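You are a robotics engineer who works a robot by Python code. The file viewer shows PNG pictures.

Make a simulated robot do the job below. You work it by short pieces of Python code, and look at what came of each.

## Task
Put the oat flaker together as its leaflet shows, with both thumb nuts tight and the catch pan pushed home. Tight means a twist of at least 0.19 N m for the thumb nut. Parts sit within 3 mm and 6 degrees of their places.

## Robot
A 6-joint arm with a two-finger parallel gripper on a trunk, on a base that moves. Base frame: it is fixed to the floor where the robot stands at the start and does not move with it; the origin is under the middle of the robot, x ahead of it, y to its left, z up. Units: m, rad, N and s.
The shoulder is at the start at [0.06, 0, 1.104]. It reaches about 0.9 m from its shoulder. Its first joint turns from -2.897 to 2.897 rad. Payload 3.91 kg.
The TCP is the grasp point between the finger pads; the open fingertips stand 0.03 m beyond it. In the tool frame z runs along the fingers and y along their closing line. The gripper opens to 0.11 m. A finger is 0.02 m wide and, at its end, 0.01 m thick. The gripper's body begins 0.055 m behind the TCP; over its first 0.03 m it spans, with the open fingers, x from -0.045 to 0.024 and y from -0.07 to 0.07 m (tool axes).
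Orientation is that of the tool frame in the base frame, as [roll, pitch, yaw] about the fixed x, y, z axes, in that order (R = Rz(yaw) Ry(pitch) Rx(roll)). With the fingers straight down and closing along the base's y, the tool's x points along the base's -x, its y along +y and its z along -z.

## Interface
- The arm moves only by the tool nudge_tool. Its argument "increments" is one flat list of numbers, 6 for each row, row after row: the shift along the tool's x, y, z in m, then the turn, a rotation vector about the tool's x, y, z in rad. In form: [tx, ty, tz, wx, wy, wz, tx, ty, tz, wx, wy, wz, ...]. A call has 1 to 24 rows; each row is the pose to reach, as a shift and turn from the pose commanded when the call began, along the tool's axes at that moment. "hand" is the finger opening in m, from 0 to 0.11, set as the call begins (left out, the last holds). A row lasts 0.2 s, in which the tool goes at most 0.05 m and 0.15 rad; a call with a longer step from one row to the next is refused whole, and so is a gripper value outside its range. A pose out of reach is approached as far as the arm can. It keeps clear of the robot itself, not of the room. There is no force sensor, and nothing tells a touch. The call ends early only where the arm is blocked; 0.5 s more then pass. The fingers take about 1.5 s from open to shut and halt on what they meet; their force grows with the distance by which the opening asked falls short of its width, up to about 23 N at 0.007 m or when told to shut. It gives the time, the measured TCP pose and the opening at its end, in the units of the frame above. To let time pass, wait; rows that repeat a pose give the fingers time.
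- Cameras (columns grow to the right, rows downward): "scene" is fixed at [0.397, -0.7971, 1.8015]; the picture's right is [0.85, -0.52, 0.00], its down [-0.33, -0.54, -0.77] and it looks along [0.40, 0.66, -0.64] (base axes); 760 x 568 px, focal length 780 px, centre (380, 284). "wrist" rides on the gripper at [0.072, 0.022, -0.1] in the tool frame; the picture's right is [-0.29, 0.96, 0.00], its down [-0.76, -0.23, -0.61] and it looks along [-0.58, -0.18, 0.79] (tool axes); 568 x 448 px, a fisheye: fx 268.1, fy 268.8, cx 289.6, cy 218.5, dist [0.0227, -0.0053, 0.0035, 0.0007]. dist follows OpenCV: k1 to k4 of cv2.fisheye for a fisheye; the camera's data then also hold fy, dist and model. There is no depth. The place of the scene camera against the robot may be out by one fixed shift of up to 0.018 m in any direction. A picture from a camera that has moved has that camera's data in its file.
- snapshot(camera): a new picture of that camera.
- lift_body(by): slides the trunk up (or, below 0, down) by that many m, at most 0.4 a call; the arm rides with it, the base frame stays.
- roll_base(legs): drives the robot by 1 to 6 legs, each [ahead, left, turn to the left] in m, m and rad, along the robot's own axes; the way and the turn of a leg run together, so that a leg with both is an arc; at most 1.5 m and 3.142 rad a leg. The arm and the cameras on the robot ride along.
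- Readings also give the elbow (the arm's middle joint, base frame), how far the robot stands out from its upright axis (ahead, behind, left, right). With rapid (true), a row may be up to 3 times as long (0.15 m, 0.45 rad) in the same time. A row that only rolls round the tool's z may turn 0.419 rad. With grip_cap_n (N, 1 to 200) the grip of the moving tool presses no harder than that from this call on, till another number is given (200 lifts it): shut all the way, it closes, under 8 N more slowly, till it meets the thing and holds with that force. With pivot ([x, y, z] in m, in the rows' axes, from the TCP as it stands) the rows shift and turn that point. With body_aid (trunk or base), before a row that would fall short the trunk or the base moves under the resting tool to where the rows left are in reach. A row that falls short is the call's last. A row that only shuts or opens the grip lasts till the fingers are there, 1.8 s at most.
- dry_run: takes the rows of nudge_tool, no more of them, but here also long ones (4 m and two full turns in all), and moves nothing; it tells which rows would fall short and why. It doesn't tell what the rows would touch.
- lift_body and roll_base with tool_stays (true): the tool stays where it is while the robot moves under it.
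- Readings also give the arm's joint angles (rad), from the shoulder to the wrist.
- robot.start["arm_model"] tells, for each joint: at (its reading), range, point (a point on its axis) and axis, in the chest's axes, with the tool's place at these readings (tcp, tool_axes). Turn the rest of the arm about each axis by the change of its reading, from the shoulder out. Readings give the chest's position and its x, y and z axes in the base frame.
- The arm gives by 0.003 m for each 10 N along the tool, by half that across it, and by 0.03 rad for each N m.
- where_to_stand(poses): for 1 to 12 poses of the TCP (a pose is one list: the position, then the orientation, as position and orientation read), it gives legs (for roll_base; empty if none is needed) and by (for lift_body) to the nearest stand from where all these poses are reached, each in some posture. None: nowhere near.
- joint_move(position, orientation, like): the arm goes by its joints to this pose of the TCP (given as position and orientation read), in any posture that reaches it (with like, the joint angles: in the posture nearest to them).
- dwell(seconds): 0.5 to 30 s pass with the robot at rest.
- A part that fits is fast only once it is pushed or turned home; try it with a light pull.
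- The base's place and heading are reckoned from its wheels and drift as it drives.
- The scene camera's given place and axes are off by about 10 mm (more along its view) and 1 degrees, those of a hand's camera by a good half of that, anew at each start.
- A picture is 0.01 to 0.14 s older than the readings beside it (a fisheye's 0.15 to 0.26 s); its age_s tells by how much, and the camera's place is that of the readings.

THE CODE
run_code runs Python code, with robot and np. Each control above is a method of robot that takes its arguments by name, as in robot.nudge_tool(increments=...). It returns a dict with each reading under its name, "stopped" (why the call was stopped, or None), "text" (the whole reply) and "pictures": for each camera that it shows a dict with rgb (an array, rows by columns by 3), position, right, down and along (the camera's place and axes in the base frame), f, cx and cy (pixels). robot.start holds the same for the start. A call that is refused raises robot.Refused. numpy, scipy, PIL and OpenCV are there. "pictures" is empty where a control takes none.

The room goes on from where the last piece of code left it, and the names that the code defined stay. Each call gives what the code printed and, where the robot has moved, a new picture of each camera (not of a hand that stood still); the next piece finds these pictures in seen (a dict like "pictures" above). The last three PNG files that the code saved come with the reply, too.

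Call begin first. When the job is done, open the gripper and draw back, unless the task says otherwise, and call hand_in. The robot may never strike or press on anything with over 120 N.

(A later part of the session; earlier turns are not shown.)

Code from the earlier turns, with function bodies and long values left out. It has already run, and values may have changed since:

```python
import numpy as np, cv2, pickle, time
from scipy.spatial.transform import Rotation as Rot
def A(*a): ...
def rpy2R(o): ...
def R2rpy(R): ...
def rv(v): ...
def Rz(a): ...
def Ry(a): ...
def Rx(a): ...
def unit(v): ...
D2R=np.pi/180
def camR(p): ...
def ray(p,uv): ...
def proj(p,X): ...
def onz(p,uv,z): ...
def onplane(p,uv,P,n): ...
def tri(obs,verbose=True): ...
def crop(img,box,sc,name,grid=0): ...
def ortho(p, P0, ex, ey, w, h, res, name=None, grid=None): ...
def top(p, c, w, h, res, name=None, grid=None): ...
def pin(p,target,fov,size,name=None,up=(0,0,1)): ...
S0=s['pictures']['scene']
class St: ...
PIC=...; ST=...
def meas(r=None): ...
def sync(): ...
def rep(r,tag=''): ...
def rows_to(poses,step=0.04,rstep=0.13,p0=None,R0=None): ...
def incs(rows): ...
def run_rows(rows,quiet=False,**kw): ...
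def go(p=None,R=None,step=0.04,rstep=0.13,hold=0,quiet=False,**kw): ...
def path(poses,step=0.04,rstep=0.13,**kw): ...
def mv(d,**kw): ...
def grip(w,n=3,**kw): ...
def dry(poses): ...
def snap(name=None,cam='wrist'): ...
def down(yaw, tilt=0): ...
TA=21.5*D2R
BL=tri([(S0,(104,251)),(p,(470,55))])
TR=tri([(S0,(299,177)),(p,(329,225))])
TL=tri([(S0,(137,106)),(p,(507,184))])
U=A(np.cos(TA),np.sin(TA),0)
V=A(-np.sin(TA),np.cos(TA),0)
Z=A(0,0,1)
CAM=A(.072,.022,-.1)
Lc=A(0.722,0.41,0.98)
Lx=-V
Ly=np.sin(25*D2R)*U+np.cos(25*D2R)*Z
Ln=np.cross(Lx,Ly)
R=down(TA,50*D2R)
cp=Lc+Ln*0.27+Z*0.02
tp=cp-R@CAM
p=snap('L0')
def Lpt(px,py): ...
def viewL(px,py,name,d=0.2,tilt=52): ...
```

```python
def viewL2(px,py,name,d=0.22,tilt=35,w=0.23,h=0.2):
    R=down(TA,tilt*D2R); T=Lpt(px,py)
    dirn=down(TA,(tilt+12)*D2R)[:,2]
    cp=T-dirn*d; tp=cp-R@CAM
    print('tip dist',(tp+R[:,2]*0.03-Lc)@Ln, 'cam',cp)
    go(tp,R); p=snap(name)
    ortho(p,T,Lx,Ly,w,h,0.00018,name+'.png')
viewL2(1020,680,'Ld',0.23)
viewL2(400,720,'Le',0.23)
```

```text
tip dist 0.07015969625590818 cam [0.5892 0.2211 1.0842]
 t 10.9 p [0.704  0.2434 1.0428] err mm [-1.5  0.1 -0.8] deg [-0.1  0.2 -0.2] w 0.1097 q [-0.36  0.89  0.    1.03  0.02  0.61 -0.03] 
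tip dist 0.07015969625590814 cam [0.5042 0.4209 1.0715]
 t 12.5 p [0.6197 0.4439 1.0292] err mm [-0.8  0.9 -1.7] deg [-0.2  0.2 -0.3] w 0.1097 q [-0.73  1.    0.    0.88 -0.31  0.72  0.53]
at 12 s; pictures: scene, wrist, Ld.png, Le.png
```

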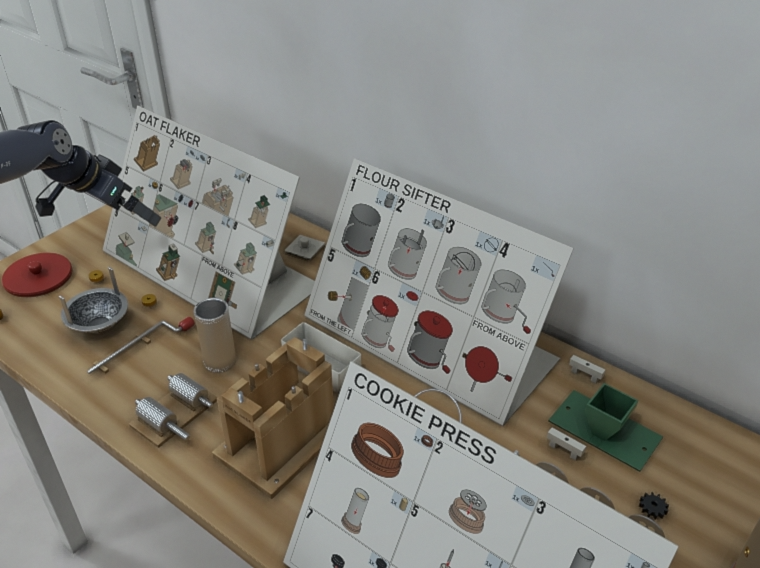

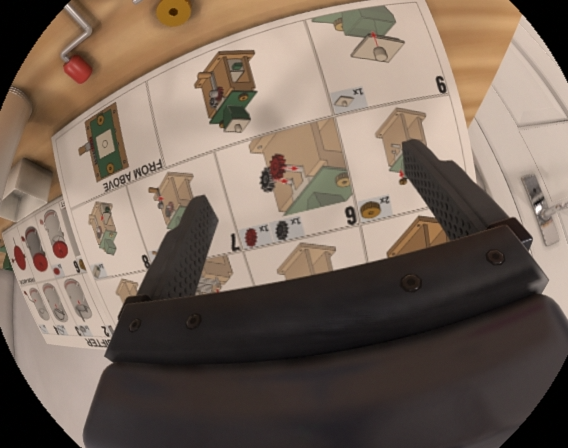

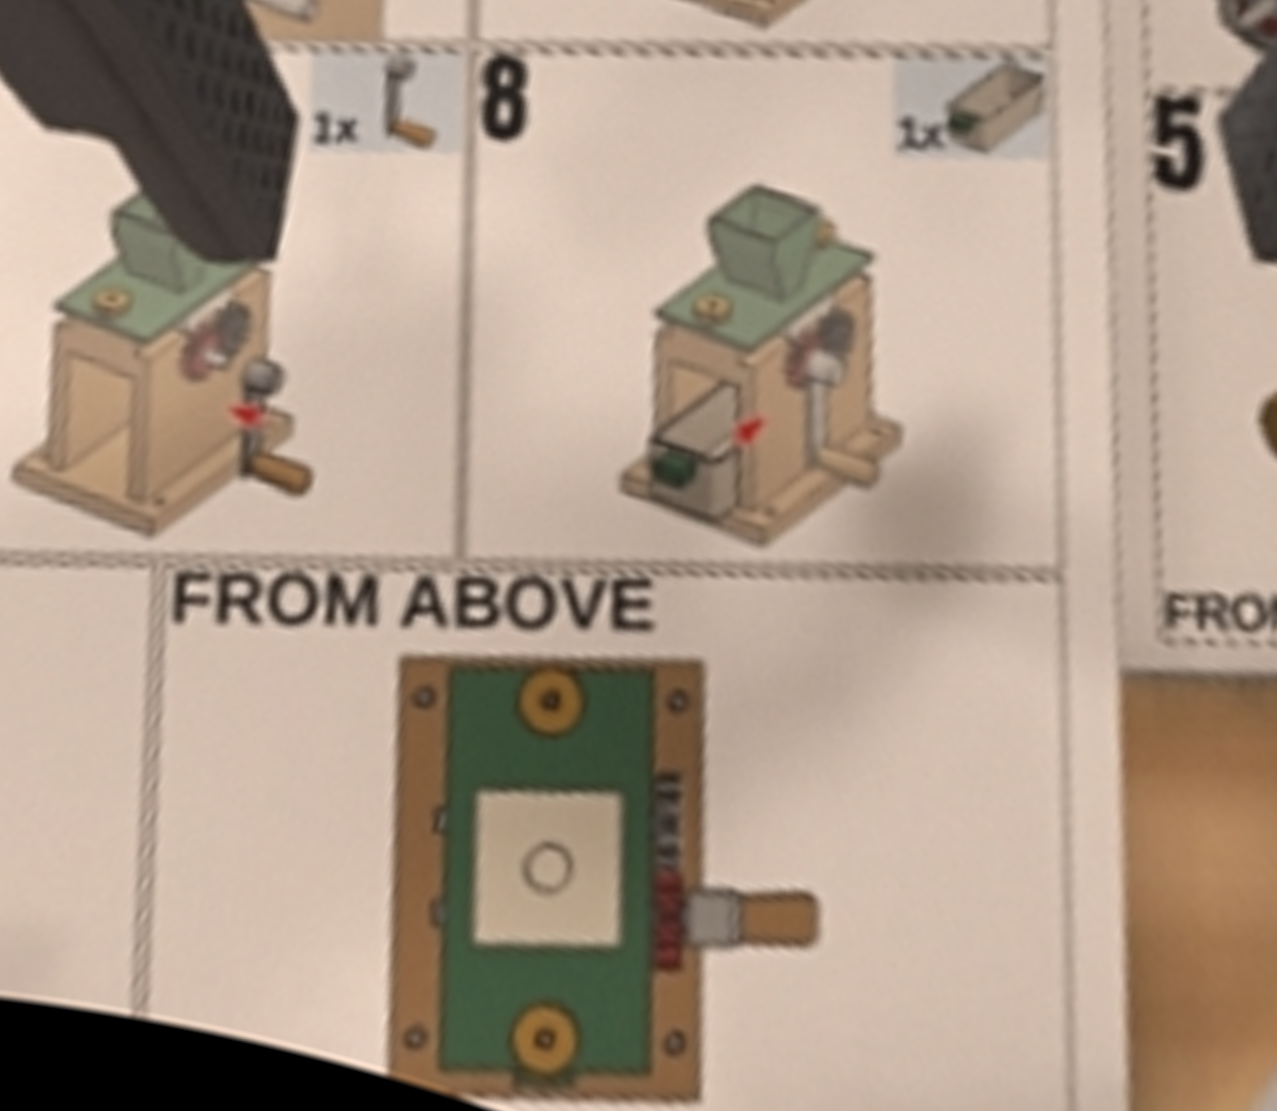

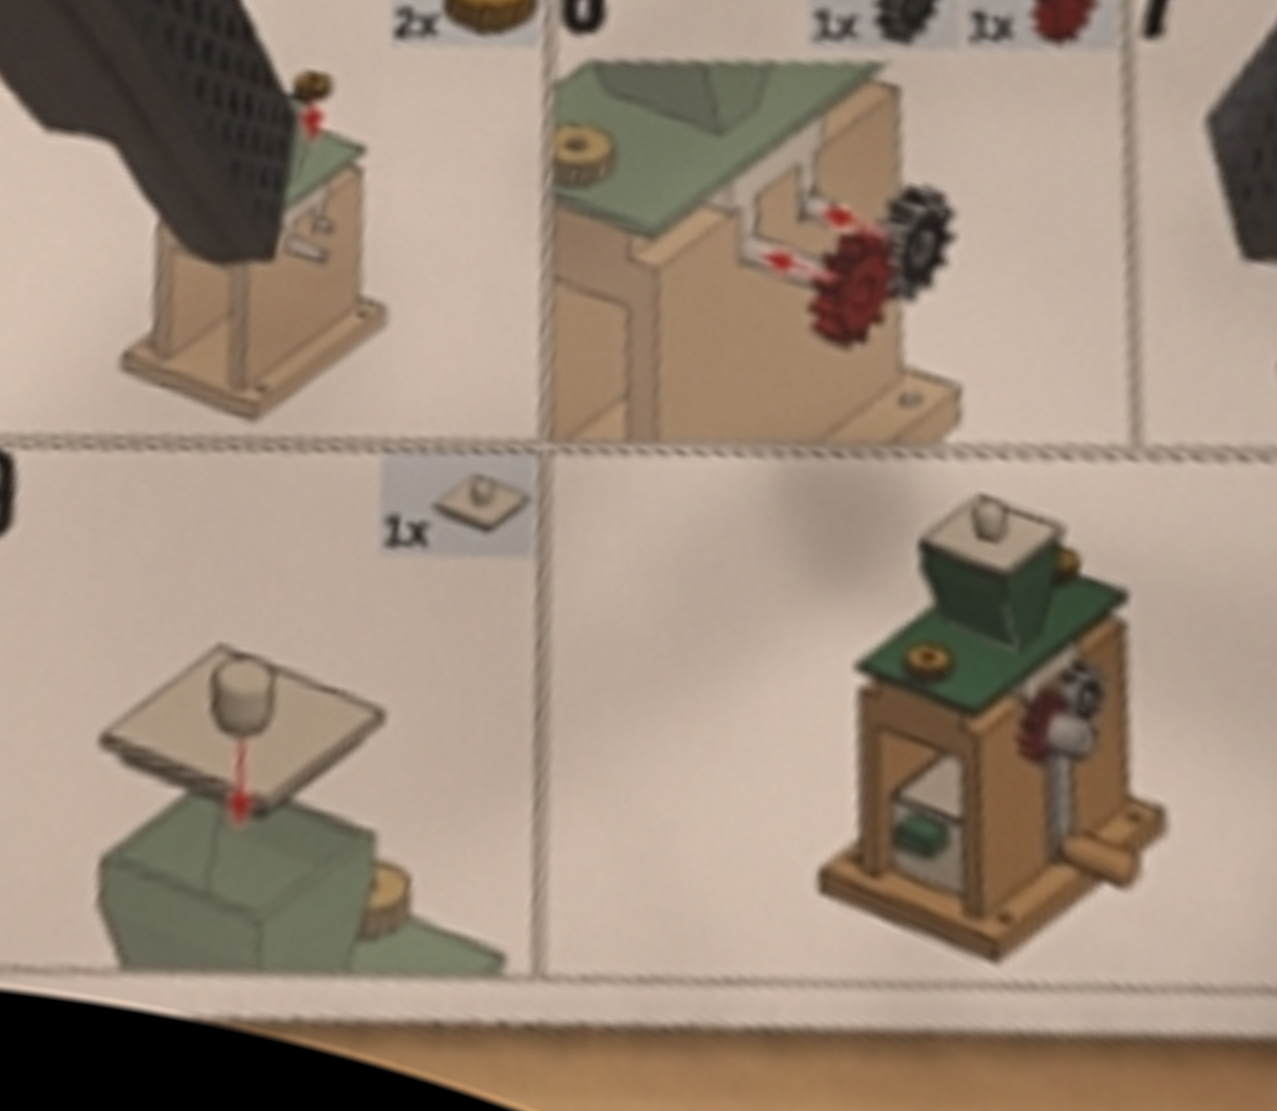

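```python
def T2B(u,v,z): return u*U+v*V+z*Z
def B2T(X): return A(np.dot(X,U),np.dot(X,V),X[2])
def ttop(p,c,w,h,res,name=None,grid=None): return ortho(p,T2B(*c),-V,U,w,h,res,name,grid)
go(ST.p-U*0.05+Z*0.08)
go(T2B(0.56,0.25,1.25),down(TA,0)); snap('s1')
go(T2B(0.6,-0.1,1.28),down(TA,0)); snap('s2')
dry([(T2B(0.62,-0.45,1.28),down(TA,0.2))])
go(T2B(0.62,-0.45,1.28),down(TA,0.2)); snap('s3')
ttop(PIC['s1'],(0.72,0.2,0.85),0.9,0.7,0.0007,'a.png',0.1)
ttop(PIC['s2'],(0.75,-0.15,0.85),0.9,0.7,0.0007,'b.png',0.1)
ttop(PIC['s3'],(0.8,-0.6,0.85),1.0,0.7,0.0007,'c.png',0.1)
```

```text
t 13.5 p [0.5733 0.4244 1.1099] err mm [-0.7 -0.3 -1. ] deg [-0.1  0.2 -0.2] w 0.1097 q [-0.75  0.78  0.    1.02 -0.3   0.79  0.53] 
 t 15.2 p [0.4283 0.4367 1.2513] err mm [-1.1 -1.1  1.3] deg [ 0.  -0.4  0.2] w 0.1097 q [-0.87  0.8   0.    0.44 -0.    1.89  0.49] 
 t 17.5 p [0.5949 0.1236 1.2801] err mm [-0.  -3.3  0.1] deg [-0.  -0.1  0.1] w 0.1097 q [-0.23  0.74  0.    0.47  0.    1.94 -0.15] 
would fall short: row 1 (row 1: joint 5 at its end (1 is at the shoulder); short by 0.187 m and 0.105 rad; no clear posture reaches the last pose from here; it does with the base 0.2 m ahead and 0.0 to the left; with body_aid the robot looks for a place from which the rows are in reach)
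 t 18.9 p [ 0.6631 -0.0251  1.2788] err mm [-78.7 166.4  -1.2] deg [-2.2  5.6  0.2] w 0.1097 q [ 0.06  0.96  0.    0.07  0.04  2.02 -0.42]
at 19 s; pictures: scene, wrist, a.png, b.png, c.png
```

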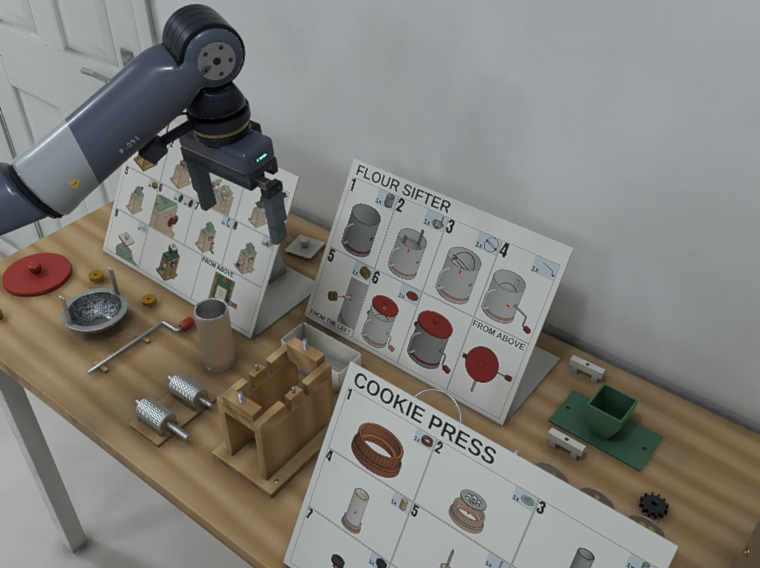

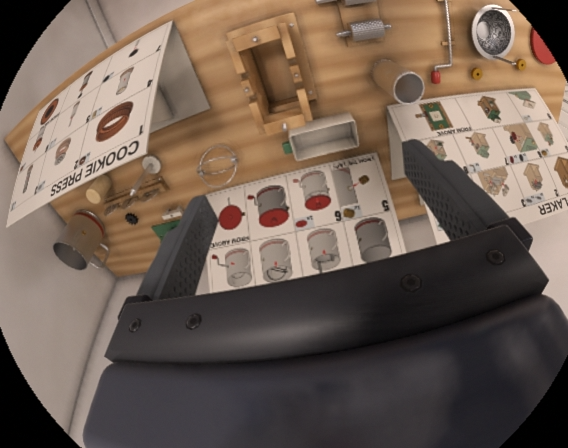

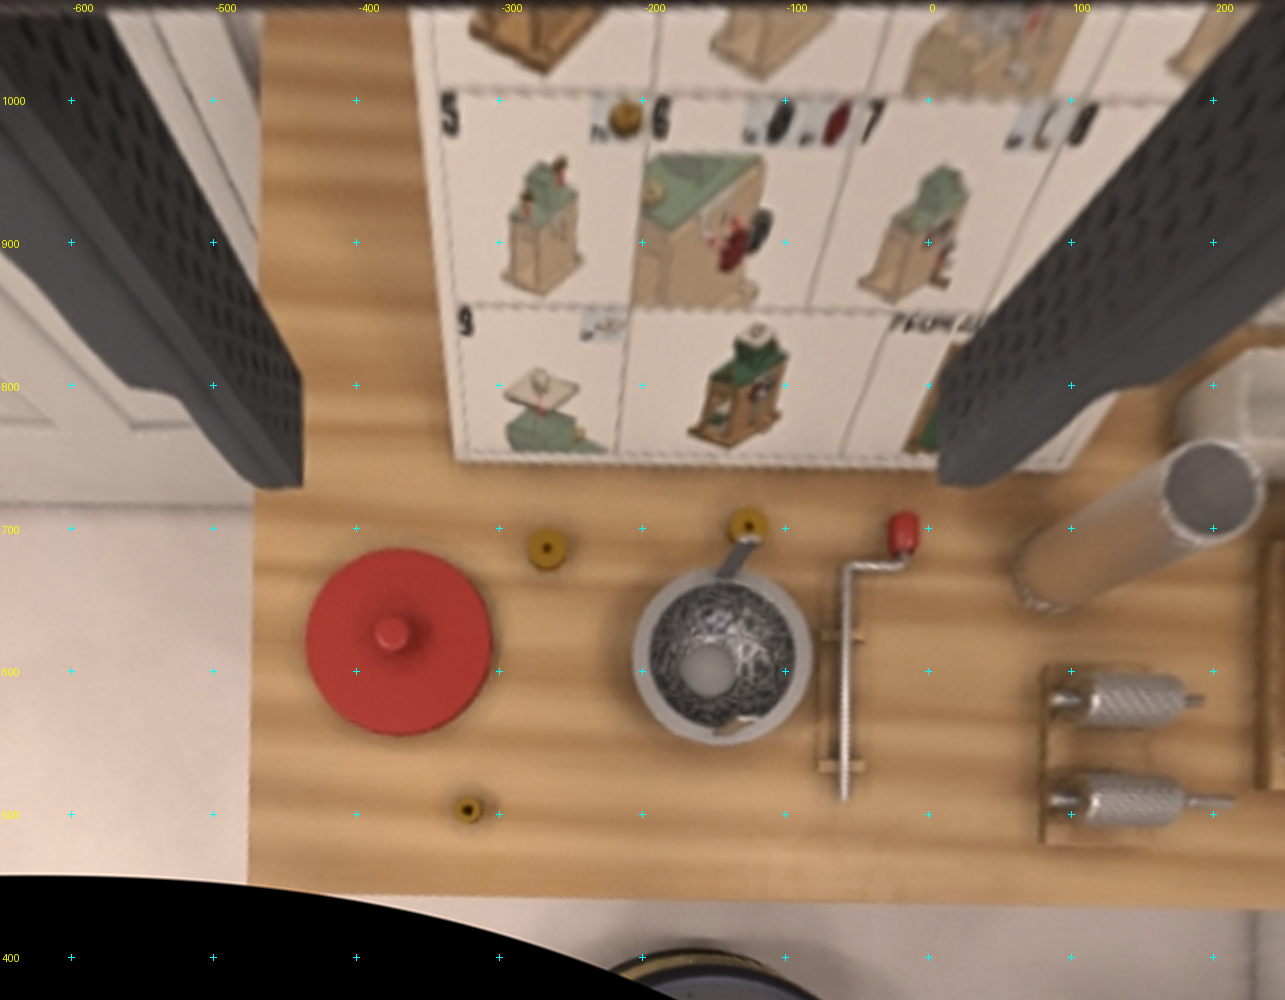

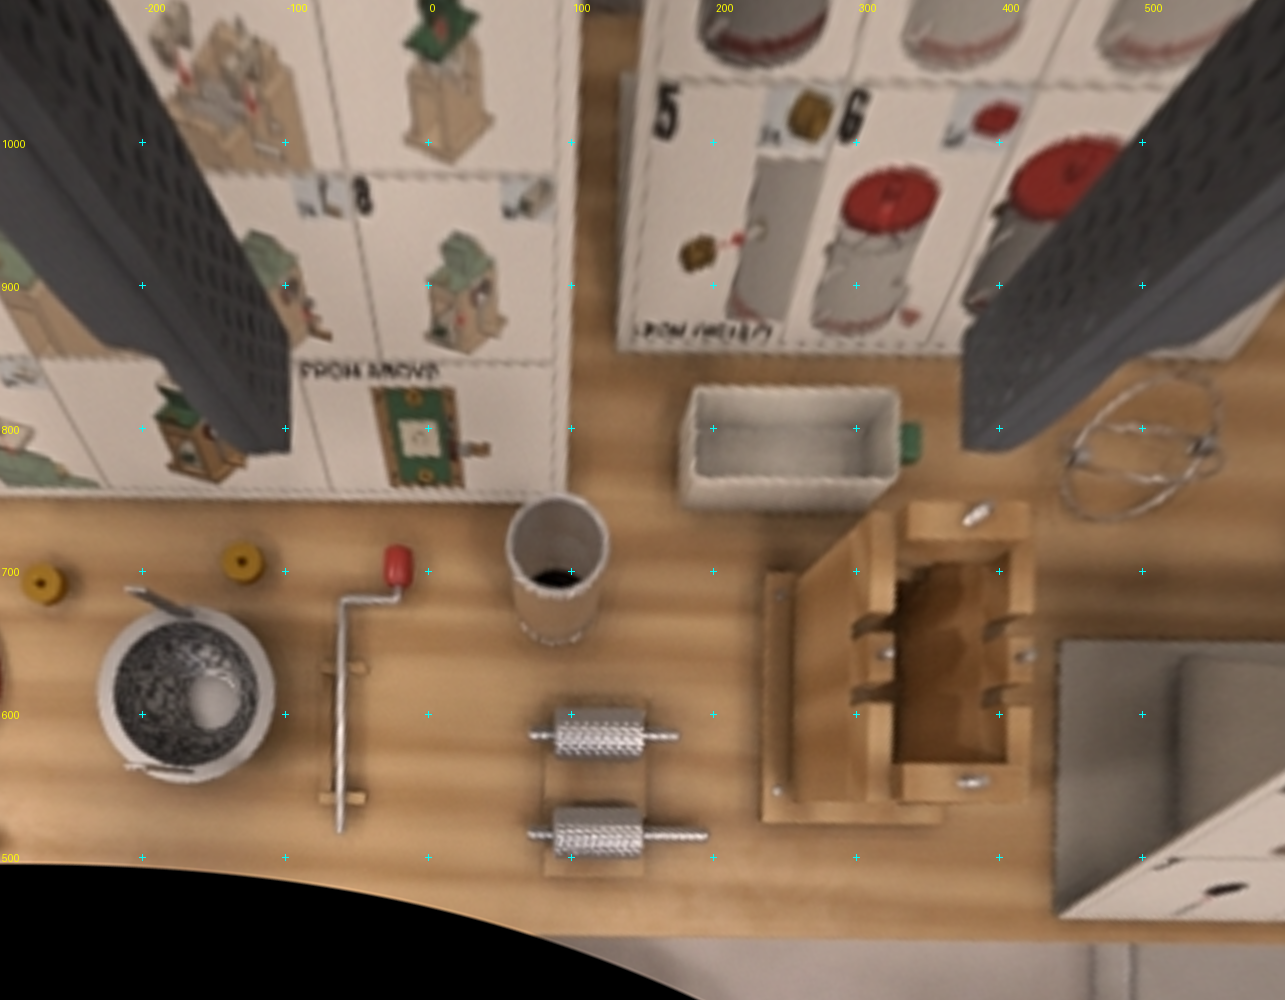

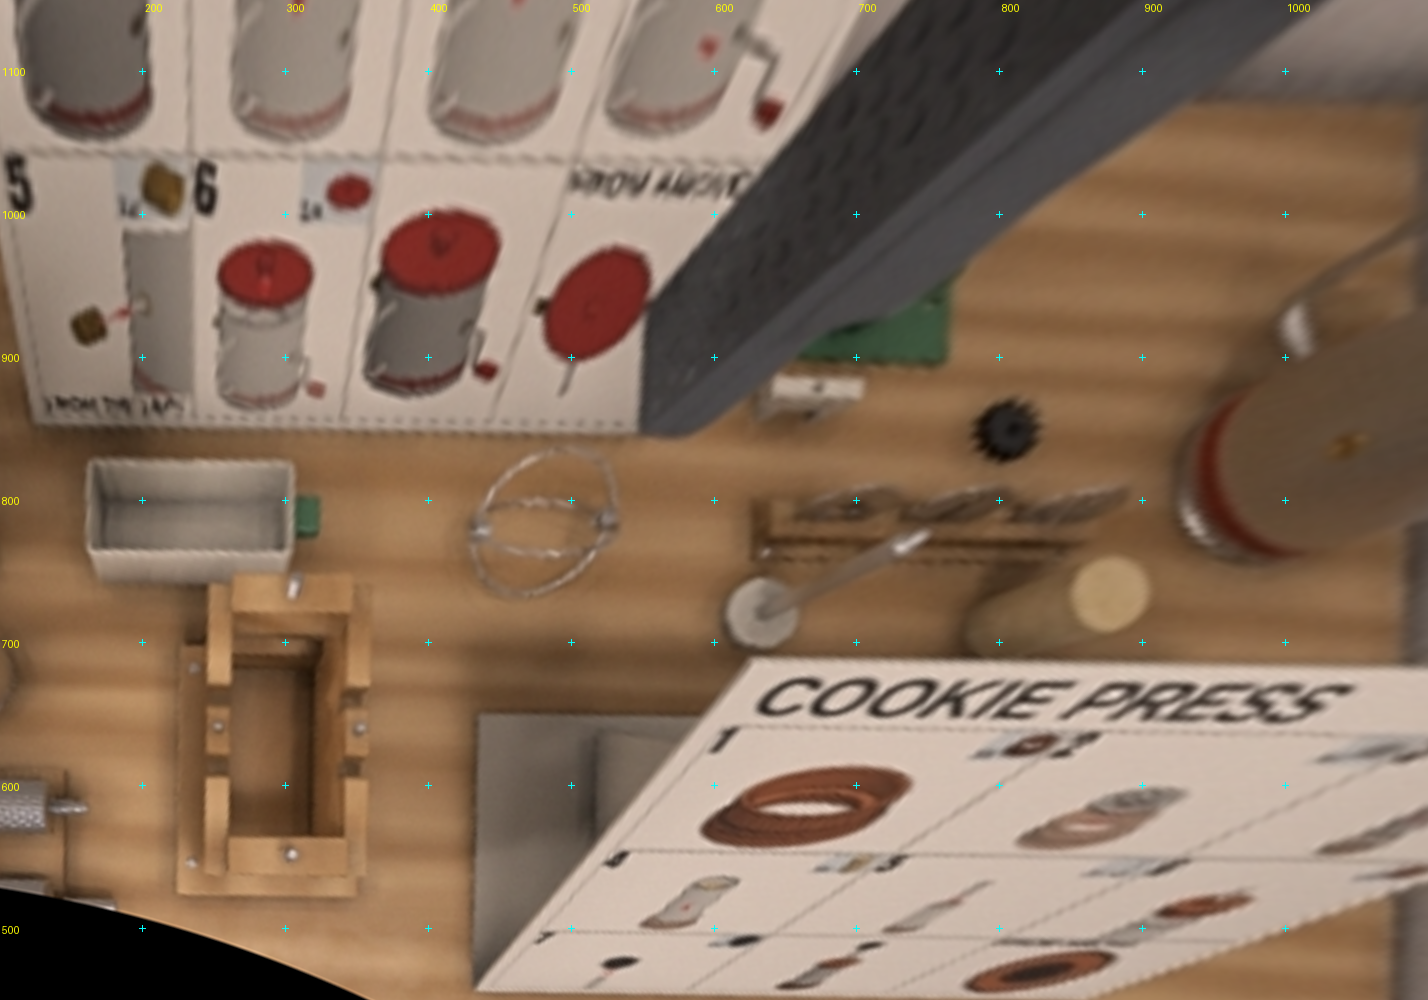

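```python
print(ST.last['text'])
lib3 = r'''
def run_rows(rows,quiet=False,check=True,**kw):
    i=0
    while i<len(rows):
        ch=rows[i:i+24]
        for j,(p,R) in enumerate(ch):
            if np.linalg.norm(Rot.from_matrix(ST.R.T@R).as_rotvec())>2.8: ch=ch[:j]; break
        if check:
            d=robot.dry_run(increments=incs(ch))
            if 'every row is in reach' not in d['text']: raise Exception('not in reach: '+d['text'])
        r=robot.nudge_tool(increments=incs(ch),**kw); kw.pop('hand',None)
        ST.last=r; ST.move=r; ST.p,ST.R=ch[-1]; i+=len(ch)
        if r['stopped'] or 'short' in r['text']:
            rep(r); print(r['text']); sync(); raise Exception('move stopped or short')
    if not quiet: rep(r)
    return r
'''
open('lib3.py','w').write(lib3); exec(lib3)
sync()
r=go(T2B(0.5,-0.2,1.28),down(TA,0))
r=go(T2B(0.42,-0.16,1.2),down(TA,-0.6))
p=snap('b1'); crop(p,(0,0,568,448),2,'a.png')
```

```text
t: 18.9
position: [0.6631, -0.0251, 1.2788]
orientation: [-3.141, 0.095, -2.762]
gripper_width: 0.1097
joint angles: [0.056, 0.958, 0.0, 0.073, 0.044, 2.021, -0.415]
elbow: [0.3408, -0.0161, 1.3353]
out of reach, approached as far as the arm can: row 5 (row 5: joint 5 at its end (1 is at the shoulder); short by 0.03 m and 0.017 rad)
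joints allow a turn about the tool's z of: [3.316, -2.443]
trunk travel left (down, up): [-0.544, 0.046]
robot x, y, heading: [-0.0006, -0.0005, 0.001]
stands out: [0.706, 0.296, 0.296, 0.296]
chest position: [0.0012, 0.0011, 1.1045]
chest axes: [[1.0, 0.0, -0.0012], [0.0, 1.0, -0.0004], [0.0012, 0.0004, 1.0]]
 t 20.3 p [ 0.5378 -0.0013  1.2794] err mm [-0.7  1.5 -0.6] deg [-0.2 -0.2 -0.3] w 0.1097 q [ 0.    0.48  0.    0.87 -0.    1.79 -0.38] 
Traceback (most recent call last):
  File "code10", line 23, in <module>
    r=go(T2B(0.42,-0.16,1.2),down(TA,-0.6))
Exception: not in reach: would fall short: row 5 (row 5: joint 5 at its end (1 is at the shoulder); short by 0.02 m and 0.105 rad; no clear posture reaches the last pose from here; it does with the base 0.1 m ahead and 0.0 to the left; it does with the tool turned by [-0.209, -0.07, 0.14] rad about the base axes; with body_aid the robot looks for a place from which the rows are in reach)
at 20 s; pictures: scene, wrist
```

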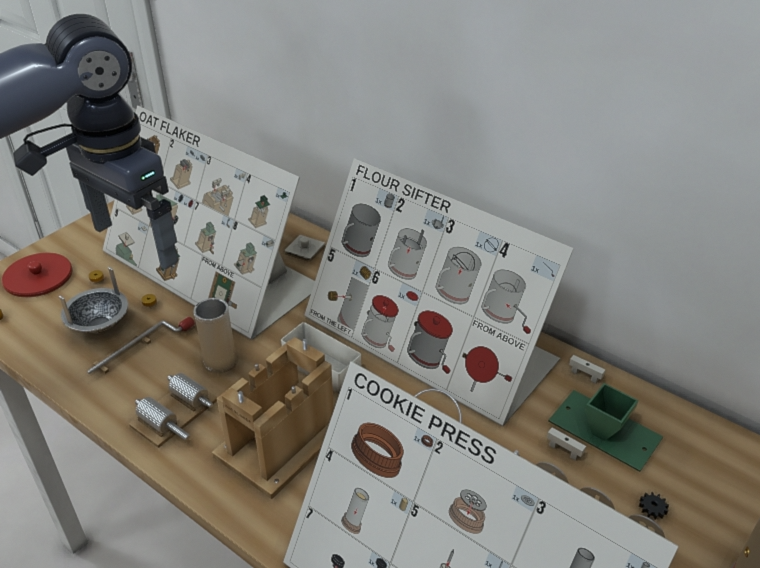

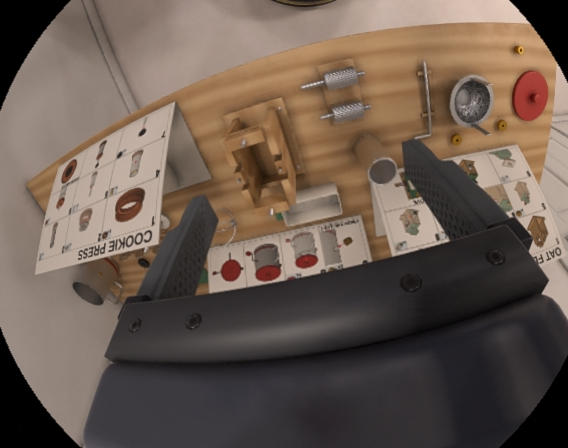

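```python
go(T2B(0.45,-0.17,1.25),down(TA,0))
go(None,down(TA-1.5,0)); p=snap('b0'); crop(p,(0,0,568,448),2,'b.png')
go(None,down(TA-3.0,0))
p=snap('b1'); crop(p,(0,0,568,448),2,'a.png')
print(ST.move['text'])
```

```text
t 21.8 p [0.4794 0.0085 1.2514] err mm [-1.6  1.7  1.4] deg [-0.  -0.1 -0.2] w 0.1097 q [-0.02  0.3   0.    1.19  0.    1.65 -0.35] 
 t 23.4 p [0.4811 0.0084 1.2504] err mm [0.1 1.6 0.4] deg [-0.1  0.  -0.3] w 0.1097 q [-0.02  0.31  0.    1.18 -0.    1.65  1.15] 
 t 24.7 p [0.4801 0.0075 1.2505] err mm [-0.9  0.7  0.5] deg [-0.1  0.1 -0.4] w 0.1097 q [-0.02  0.31  0.    1.19  0.    1.65  2.65] 
t: 24.7
position: [0.4801, 0.0075, 1.2505]
orientation: [3.14, 0.002, 0.509]
gripper_width: 0.1097
joint angles: [-0.019, 0.309, 0.0, 1.187, 0.0, 1.646, 2.651]
elbow: [0.1418, 0.0004, 1.4603]
joints allow a turn about the tool's z of: [0.349, -5.585]
trunk travel left (down, up): [-0.544, 0.046]
robot x, y, heading: [-0.0006, -0.0005, 0.001]
stands out: [0.577, 0.296, 0.296, 0.296]
chest position: [0.0001, 0.0005, 1.1038]
chest axes: [[1.0, 0.0, -0.0006], [0.0, 1.0, -0.0005], [0.0006, 0.0005, 1.0]]
at 25 s; pictures: scene, wrist, b.png, a.png
```

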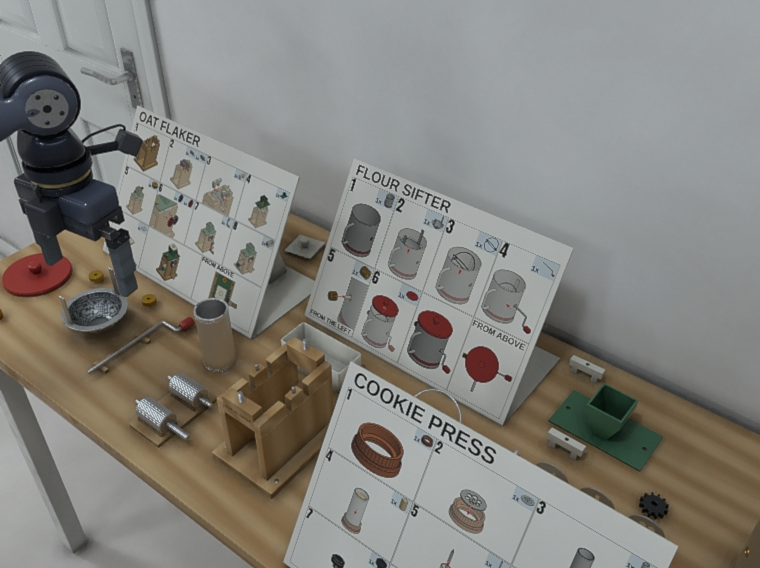

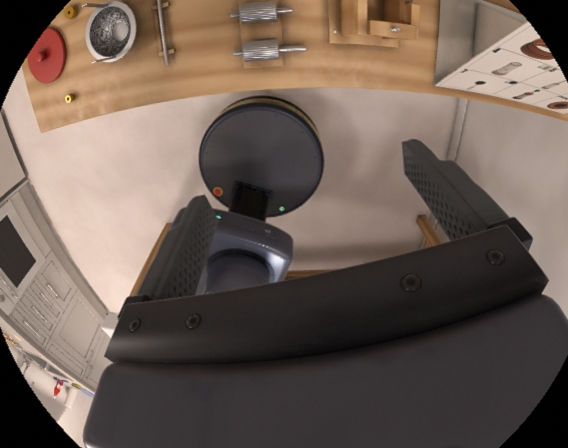

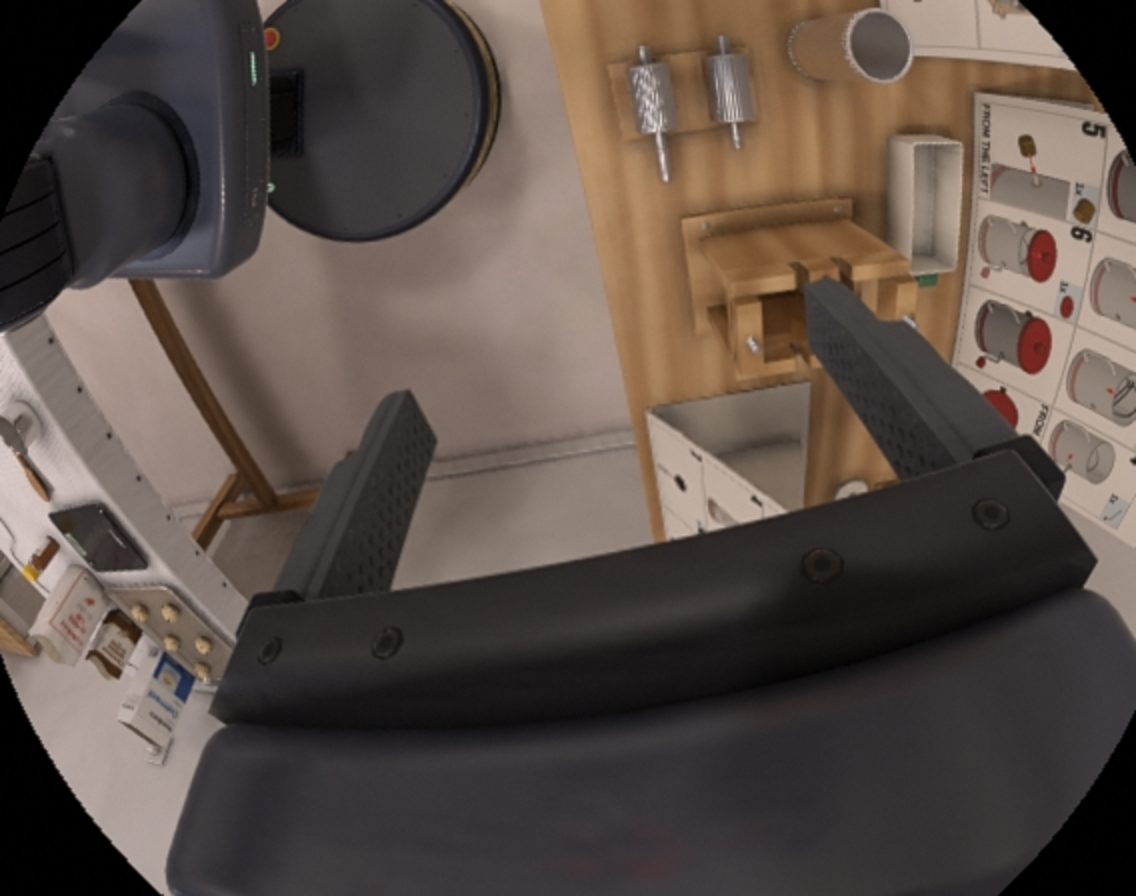

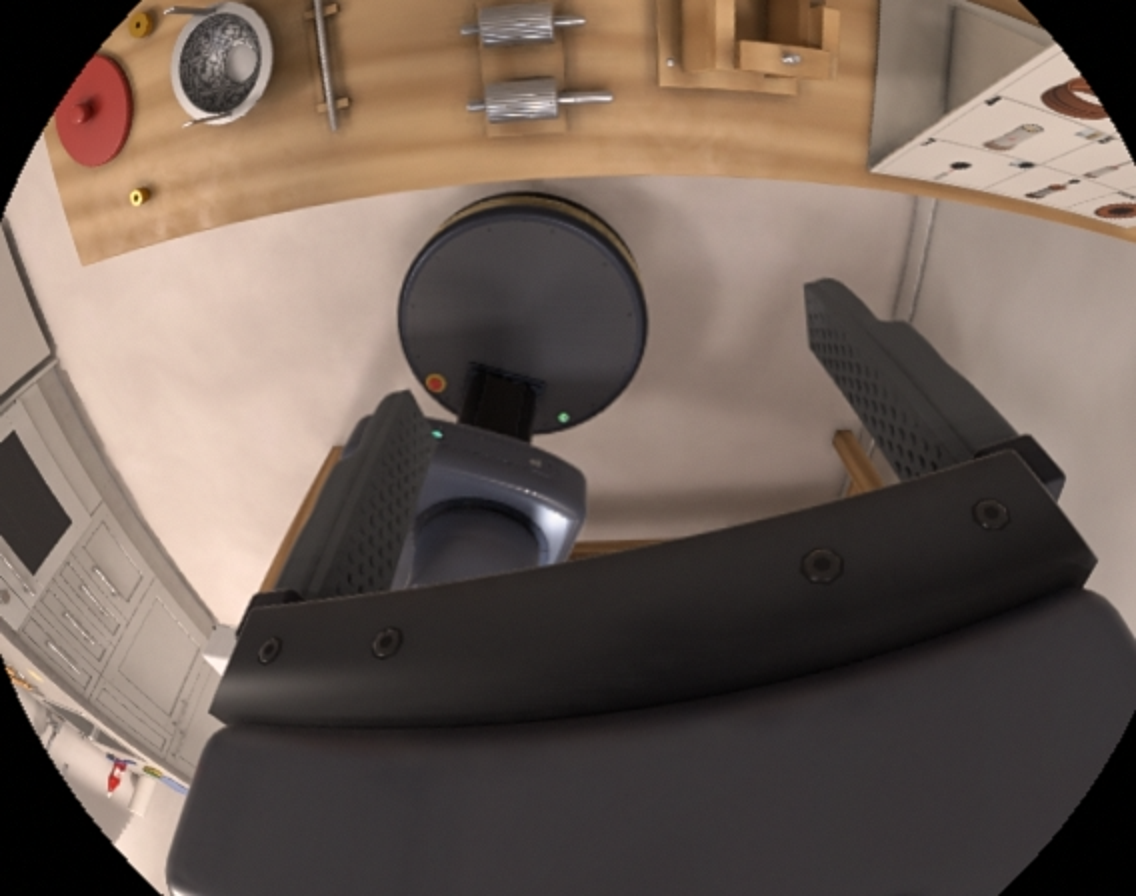

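```python
b0,b1=PIC['b0'],PIC['b1']
tri([(b0,(126.5,33)),(b1,(218,217))])
tri([(b0,(128,98)),(b1,(268,231.5))])
tri([(b0,(135,19)),(b1,(217.5,191))])
top(b0,[0.05,0,0.93],0.7,0.6,0.0008,'a.png',0.05)
top(b1,[0.05,0,0.93],0.7,0.6,0.0008,'b.png',0.05)
ttop(b0,(0.0,-0.5,0.0),2.0,2.0,0.002,'c.png',0.2)
```

```text
tri [0.2191 0.0918 0.9439] [[1.7, -1.8], [1.2, 1.5]]
tri [ 0.2459 -0.005   0.9909] [[0.9, -1.1], [0.6, 0.9]]
tri [0.1132 0.1338 0.7157] [[5.8, -3.8], [2.1, 5.1]]
at 25 s; pictures: a.png, b.png, c.png
```

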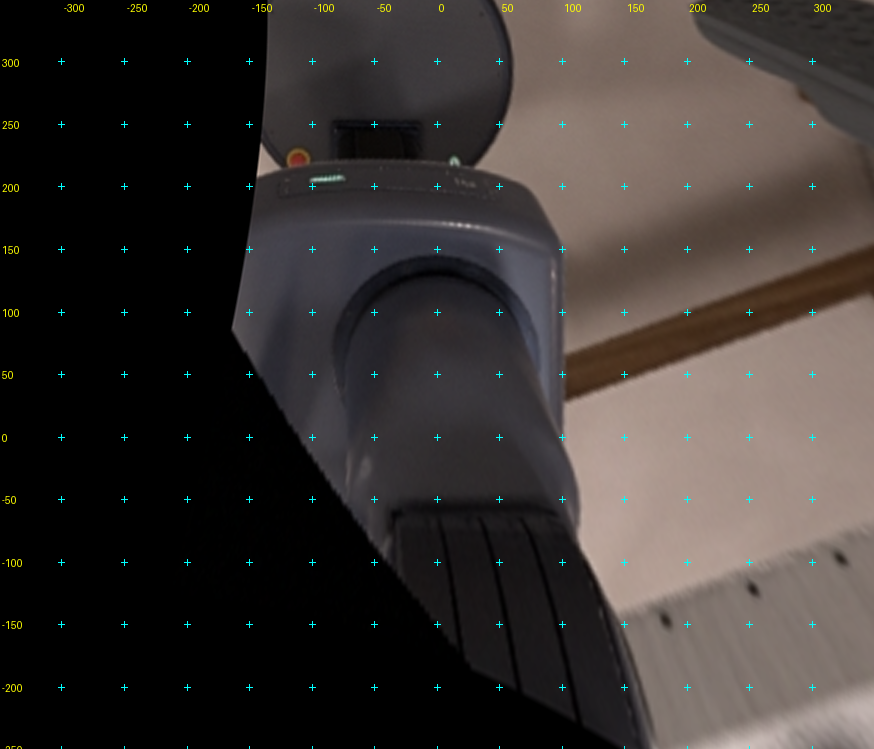

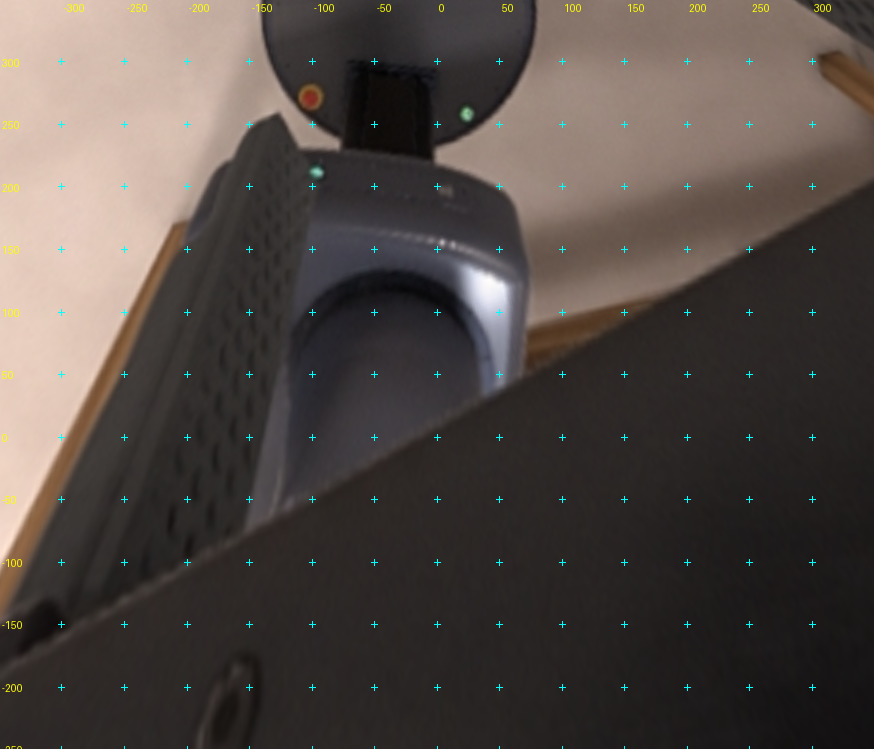

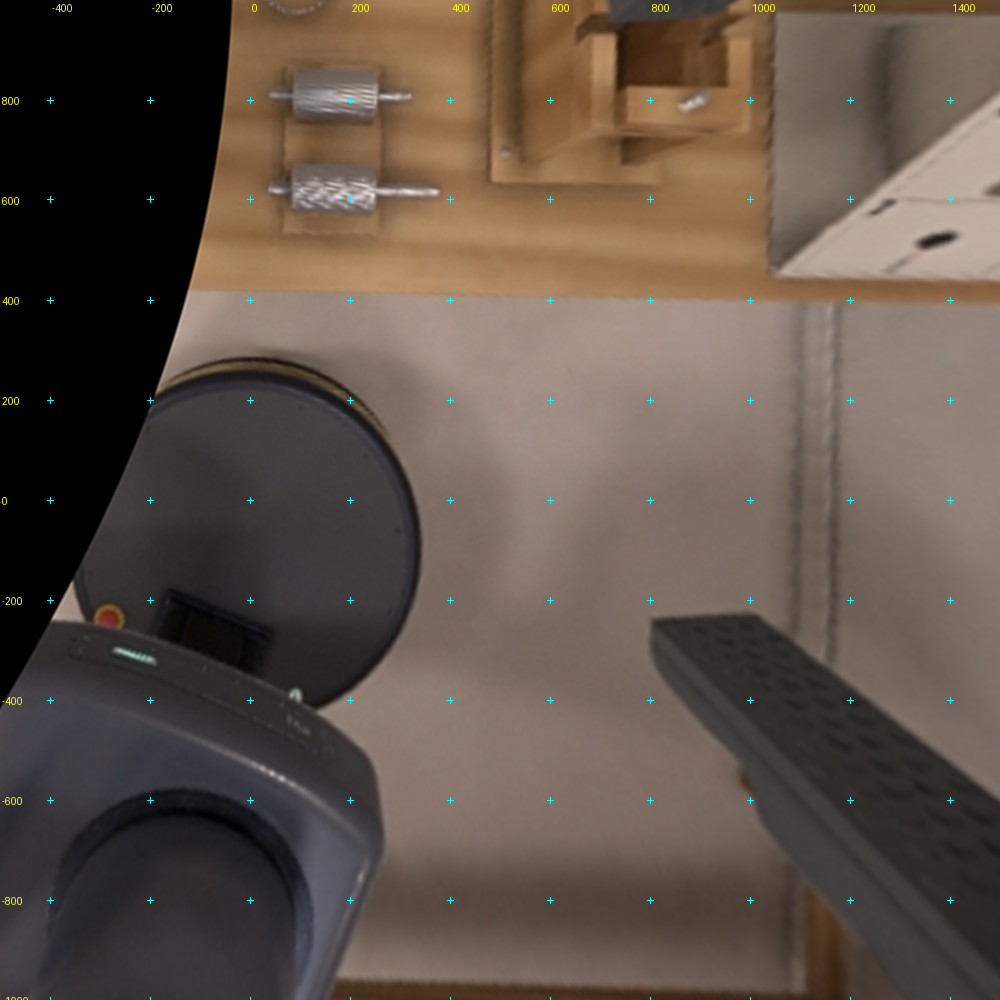

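```python
lib4 = r'''
AM=robot.start['arm_model']; Q0=np.array(AM['at']); JP=np.array(AM['point']); JA=np.array(AM['axis']); JR=np.array(AM['range'])
def fk_chest(q):
    R=np.eye(3); t=np.zeros(3); pts=[]; fr=[]
    for i in range(7):
        if i!=2:
            Ri=rv(unit(JA[i])*(q[i]-Q0[i])); ti=JP[i]-Ri@JP[i]
            t=R@ti+t; R=R@Ri
        pts.append(R@JP[i]+t); fr.append(R)
    return R@np.array(AM['tcp'])+t, R@np.array(AM['tool_axes']).T, np.array(pts), fr
def fk(r):
    p,R,pts,fr=fk_chest(r['joint angles']); C=np.array(r['chest axes']).T; c=np.array(r['chest position'])
    return C@p+c, C@R
'''
open('lib4.py','w').write(lib4); exec(lib4)
Rc0=np.array([[-0.29,0.96,0],[-0.76,-0.23,-0.61],[-0.58,-0.18,0.79]]).T
u_,s_,vt=np.linalg.svd(Rc0); Rc0=u_@vt
for n,p in PIC.items():
    print(n,'vs reading',np.round((p['R'].T@(p['position']-p['tcp'])-CAM)*1000,1),np.round(Rot.from_matrix(p['R'].T@camR(p)@Rc0.T).as_rotvec()/D2R,2),'vs cmd',np.round((p['position']-p['cp']-p['cR']@CAM)*1000,1),np.round(Rot.from_matrix(camR(p)@Rc0.T@p['cR'].T).as_rotvec()/D2R,2))
for i in range(3):
    r=robot.dwell(seconds=0.5); p=robot.snapshot(camera='wrist')
    print(r['position'],r['orientation'],r['joint angles'],fk(r)[0],p['pictures']['wrist']['position'])
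print(p['text'])
```

```text
o1 vs reading [ 1.2 -1.5 -0.3] [-0.02  0.1   0.07] vs cmd [-0.1 -0.7 -2.6] [-0.02  0.41 -0.04]
L0 vs reading [-0.1 -1.5 -0.3] [-0.06 -0.01 -0.01] vs cmd [ 2.3 -1.9 -0.6] [ 0.13  0.02 -0.1 ]
La vs reading [-0.7 -1.4 -1.1] [-0.28  0.06 -0.06] vs cmd [ 0.9 -2.6  1.2] [-0.26  0.55 -0.04]
Lb vs reading [ 1.1 -2.   0.2] [-0.15  0.07 -0.01] vs cmd [ 1.6 -1.3 -0.5] [-0.19  0.35 -0.02]
Lc vs reading [ 1.6 -0.8  0.4] [-0.05  0.01 -0.01] vs cmd [ 0.8 -2.1 -0.7] [-0.23  0.39 -0.11]
Ld vs reading [ 1.1 -1.7 -0.1] [-0.21 -0.02 -0.02] vs cmd [-1.7 -1.2 -0.8] [ 0.03  0.29 -0.09]
Le vs reading [ 0.3 -1.2  0.6] [-0.27 -0.01 -0.07] vs cmd [-0.2  0.5 -1.8] [-0.04  0.27 -0.08]
s1 vs reading [ 0.5 -0.4  0.4] [-0.11  0.29  0.09] vs cmd [-2.1 -2.   0.4] [ 0.04 -0.04  0.11]
s2 vs reading [ 0.5 -0.4  0.6] [-0.23  0.13 -0.03] vs cmd [-0.5 -3.9 -0.7] [0.13 0.06 0.17]
s3 vs reading [-0.3 -0.6  1.8] [-0.1   0.12 -0.08] vs cmd [-69.4 169.    6. ] [-2.22  5.72  0.34]
b0 vs reading [ 0.3 -2.7  1.8] [-0.13  0.12 -0.05] vs cmd [-2.   1.1 -1.6] [ 0.02 -0.04 -0.29]
b1 vs reading [-1.6 -0.6  1.9] [ 0.08  0.15 -0.02] vs cmd [-2.4  0.2 -1.5] [ 0.01 -0.04 -0.42]
[0.4801, 0.0075, 1.2506] [3.141, 0.002, 0.514] [-0.019, 0.309, 0.0, 1.187, 0.0, 1.646, 2.646] [0.4794 0.0083 1.2498] [0.5519 0.0245 1.3483]
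[0.4801, 0.0075, 1.2506] [3.141, 0.002, 0.515] [-0.019, 0.309, 0.0, 1.187, 0.0, 1.646, 2.646] [0.4794 0.0083 1.2498] [0.5519 0.0245 1.3483]
[0.4801, 0.0075, 1.2506] [3.141, 0.002, 0.515] [-0.019, 0.309, 0.0, 1.187, 0.0, 1.646, 2.646] [0.4794 0.0083 1.2498] [0.5519 0.0245 1.3482]
taken
at 26 s; pictures: scene, wrist
```

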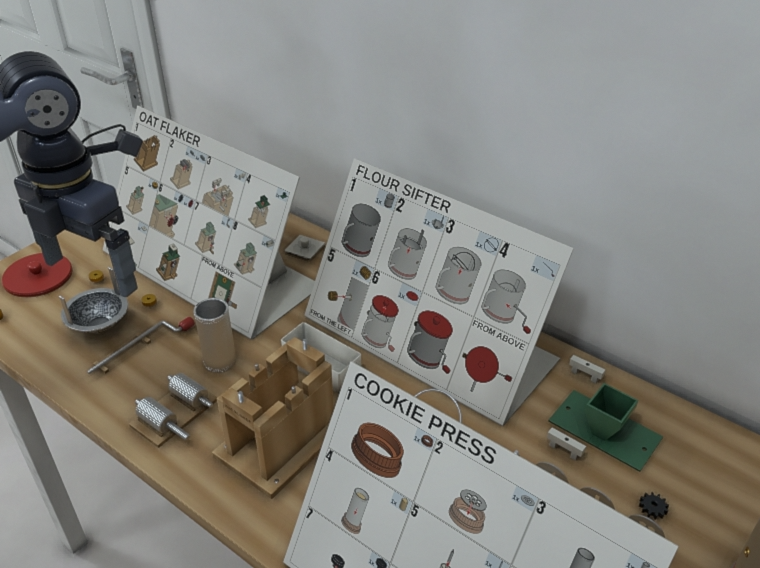

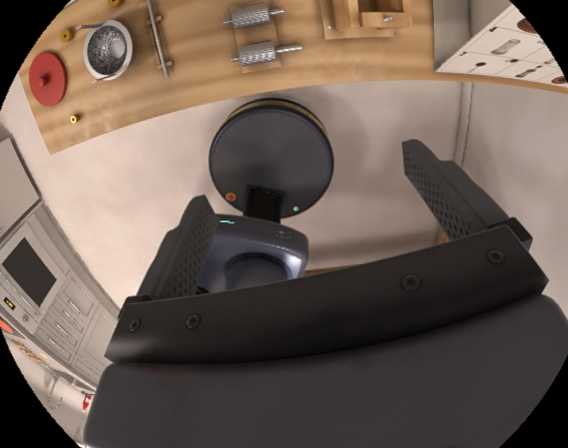

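```python
lib5 = r'''
def snap(name=None,cam='wrist',wait=0.5):
    if wait: ST.last=robot.dwell(seconds=wait)
    r=robot.snapshot(camera=cam); p=dict(r['pictures'][cam])
    p['tcp'],p['R']=meas(); p['cp'],p['cR']=ST.p.copy(),ST.R.copy(); p['w']=ST.last['gripper_width']; p['base']=ST.last['robot x, y, heading']
    p['fk'],p['fkR']=fk(ST.last); p['q']=np.array(ST.last['joint angles']); p['chest']=np.array(ST.last['chest position']); p['chestR']=np.array(ST.last['chest axes']).T
    if name: PIC[name]=p
    return p
def base_to(u,v,head,**kw):
    x,y,h=ST.last['robot x, y, heading']; d=Rz(-h)@(T2B(u,v,0)-A(x,y,0)); dh=(head-h+np.pi)%(2*np.pi)-np.pi
    legs=[]
    if abs(dh)>0.004: legs.append([0,0,float(dh)]); d=Rz(-dh)@d
    if np.linalg.norm(d)>0.002: legs.append([float(d[0]),float(d[1]),0])
    r=robot.roll_base(legs=legs,**kw); ST.last=r; sync()
    b=r['robot x, y, heading']; print('base',B2T(A(b[0],b[1],0))[:2],(b[2]-TA)/D2R,'tcp',B2T(ST.p),r['stopped'],'t',r['t']); return r
def lift(by,**kw):
    r=robot.lift_body(by=by,**kw); ST.last=r; sync(); print('chest',r['chest position'],r['trunk travel left (down, up)'],r['stopped']); return r
'''
open('lib5.py','w').write(lib5); exec(lib5)
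go(None,down(TA-1.5,0)); go(A(0.42,0,1.25),down(0,0))
r=lift(0.04)
TA=20.9*D2R; U=A(np.cos(TA),np.sin(TA),0); V=A(-np.sin(TA),np.cos(TA),0)
r=base_to(0.22,0.05,TA); print(r['text'])
go(T2B(0.8,0.05,1.25),down(TA,0.2))
p=snap('s4')
ttop(p,(0.85,0.05,0.85),1.0,0.7,0.0008,'a.png',0.1)
```

```text
t 27.7 p [0.4796 0.0083 1.2492] err mm [-1.4  1.5 -0.8] deg [-0.2 -0.2 -0.2] w 0.1097 q [-0.02  0.31  0.    1.19 -0.    1.64  1.14] 
 t 29.9 p [0.4208 0.0021 1.2492] err mm [ 0.8  2.1 -0.8] deg [-0.2 -0.3  0. ] w 0.1097 q [-0.01  0.14  0.    1.38 -0.    1.61  0.  ] 
chest [0.0003, -0.0001, 1.1424] [-0.584, 0.006] None
base [0.2224 0.0483] -0.8464771704211859 tcp [0.6403 0.0456 1.2895] None t 34.0
t: 34.0
position: [0.5819, 0.271, 1.2895]
orientation: [-3.139, 0.003, -2.79]
gripper_width: 0.1097
joint angles: [-0.005, 0.138, 0.0, 1.379, -0.002, 1.62, 0.007]
elbow: [0.2637, 0.1511, 1.5062]
trunk travel left (down, up): [-0.582, 0.008]
robot x, y, heading: [0.1905, 0.1245, 0.35]
stands out: [0.464, 0.296, 0.296, 0.296]
chest position: [0.1878, 0.1248, 1.1422]
chest axes: [[0.9383, 0.3459, -0.0005], [-0.3459, 0.9383, -0.0005], [0.0003, 0.0006, 1.0]]
 t 35.5 p [0.7297 0.3298 1.2479] err mm [ 0.2 -2.3 -2.1] deg [0.1 0.3 0.1] w 0.1097 q [-0.01  0.48  0.    1.08  0.    1.38 -0.  ]
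at 36 s; pictures: scene, wrist, a.png
```

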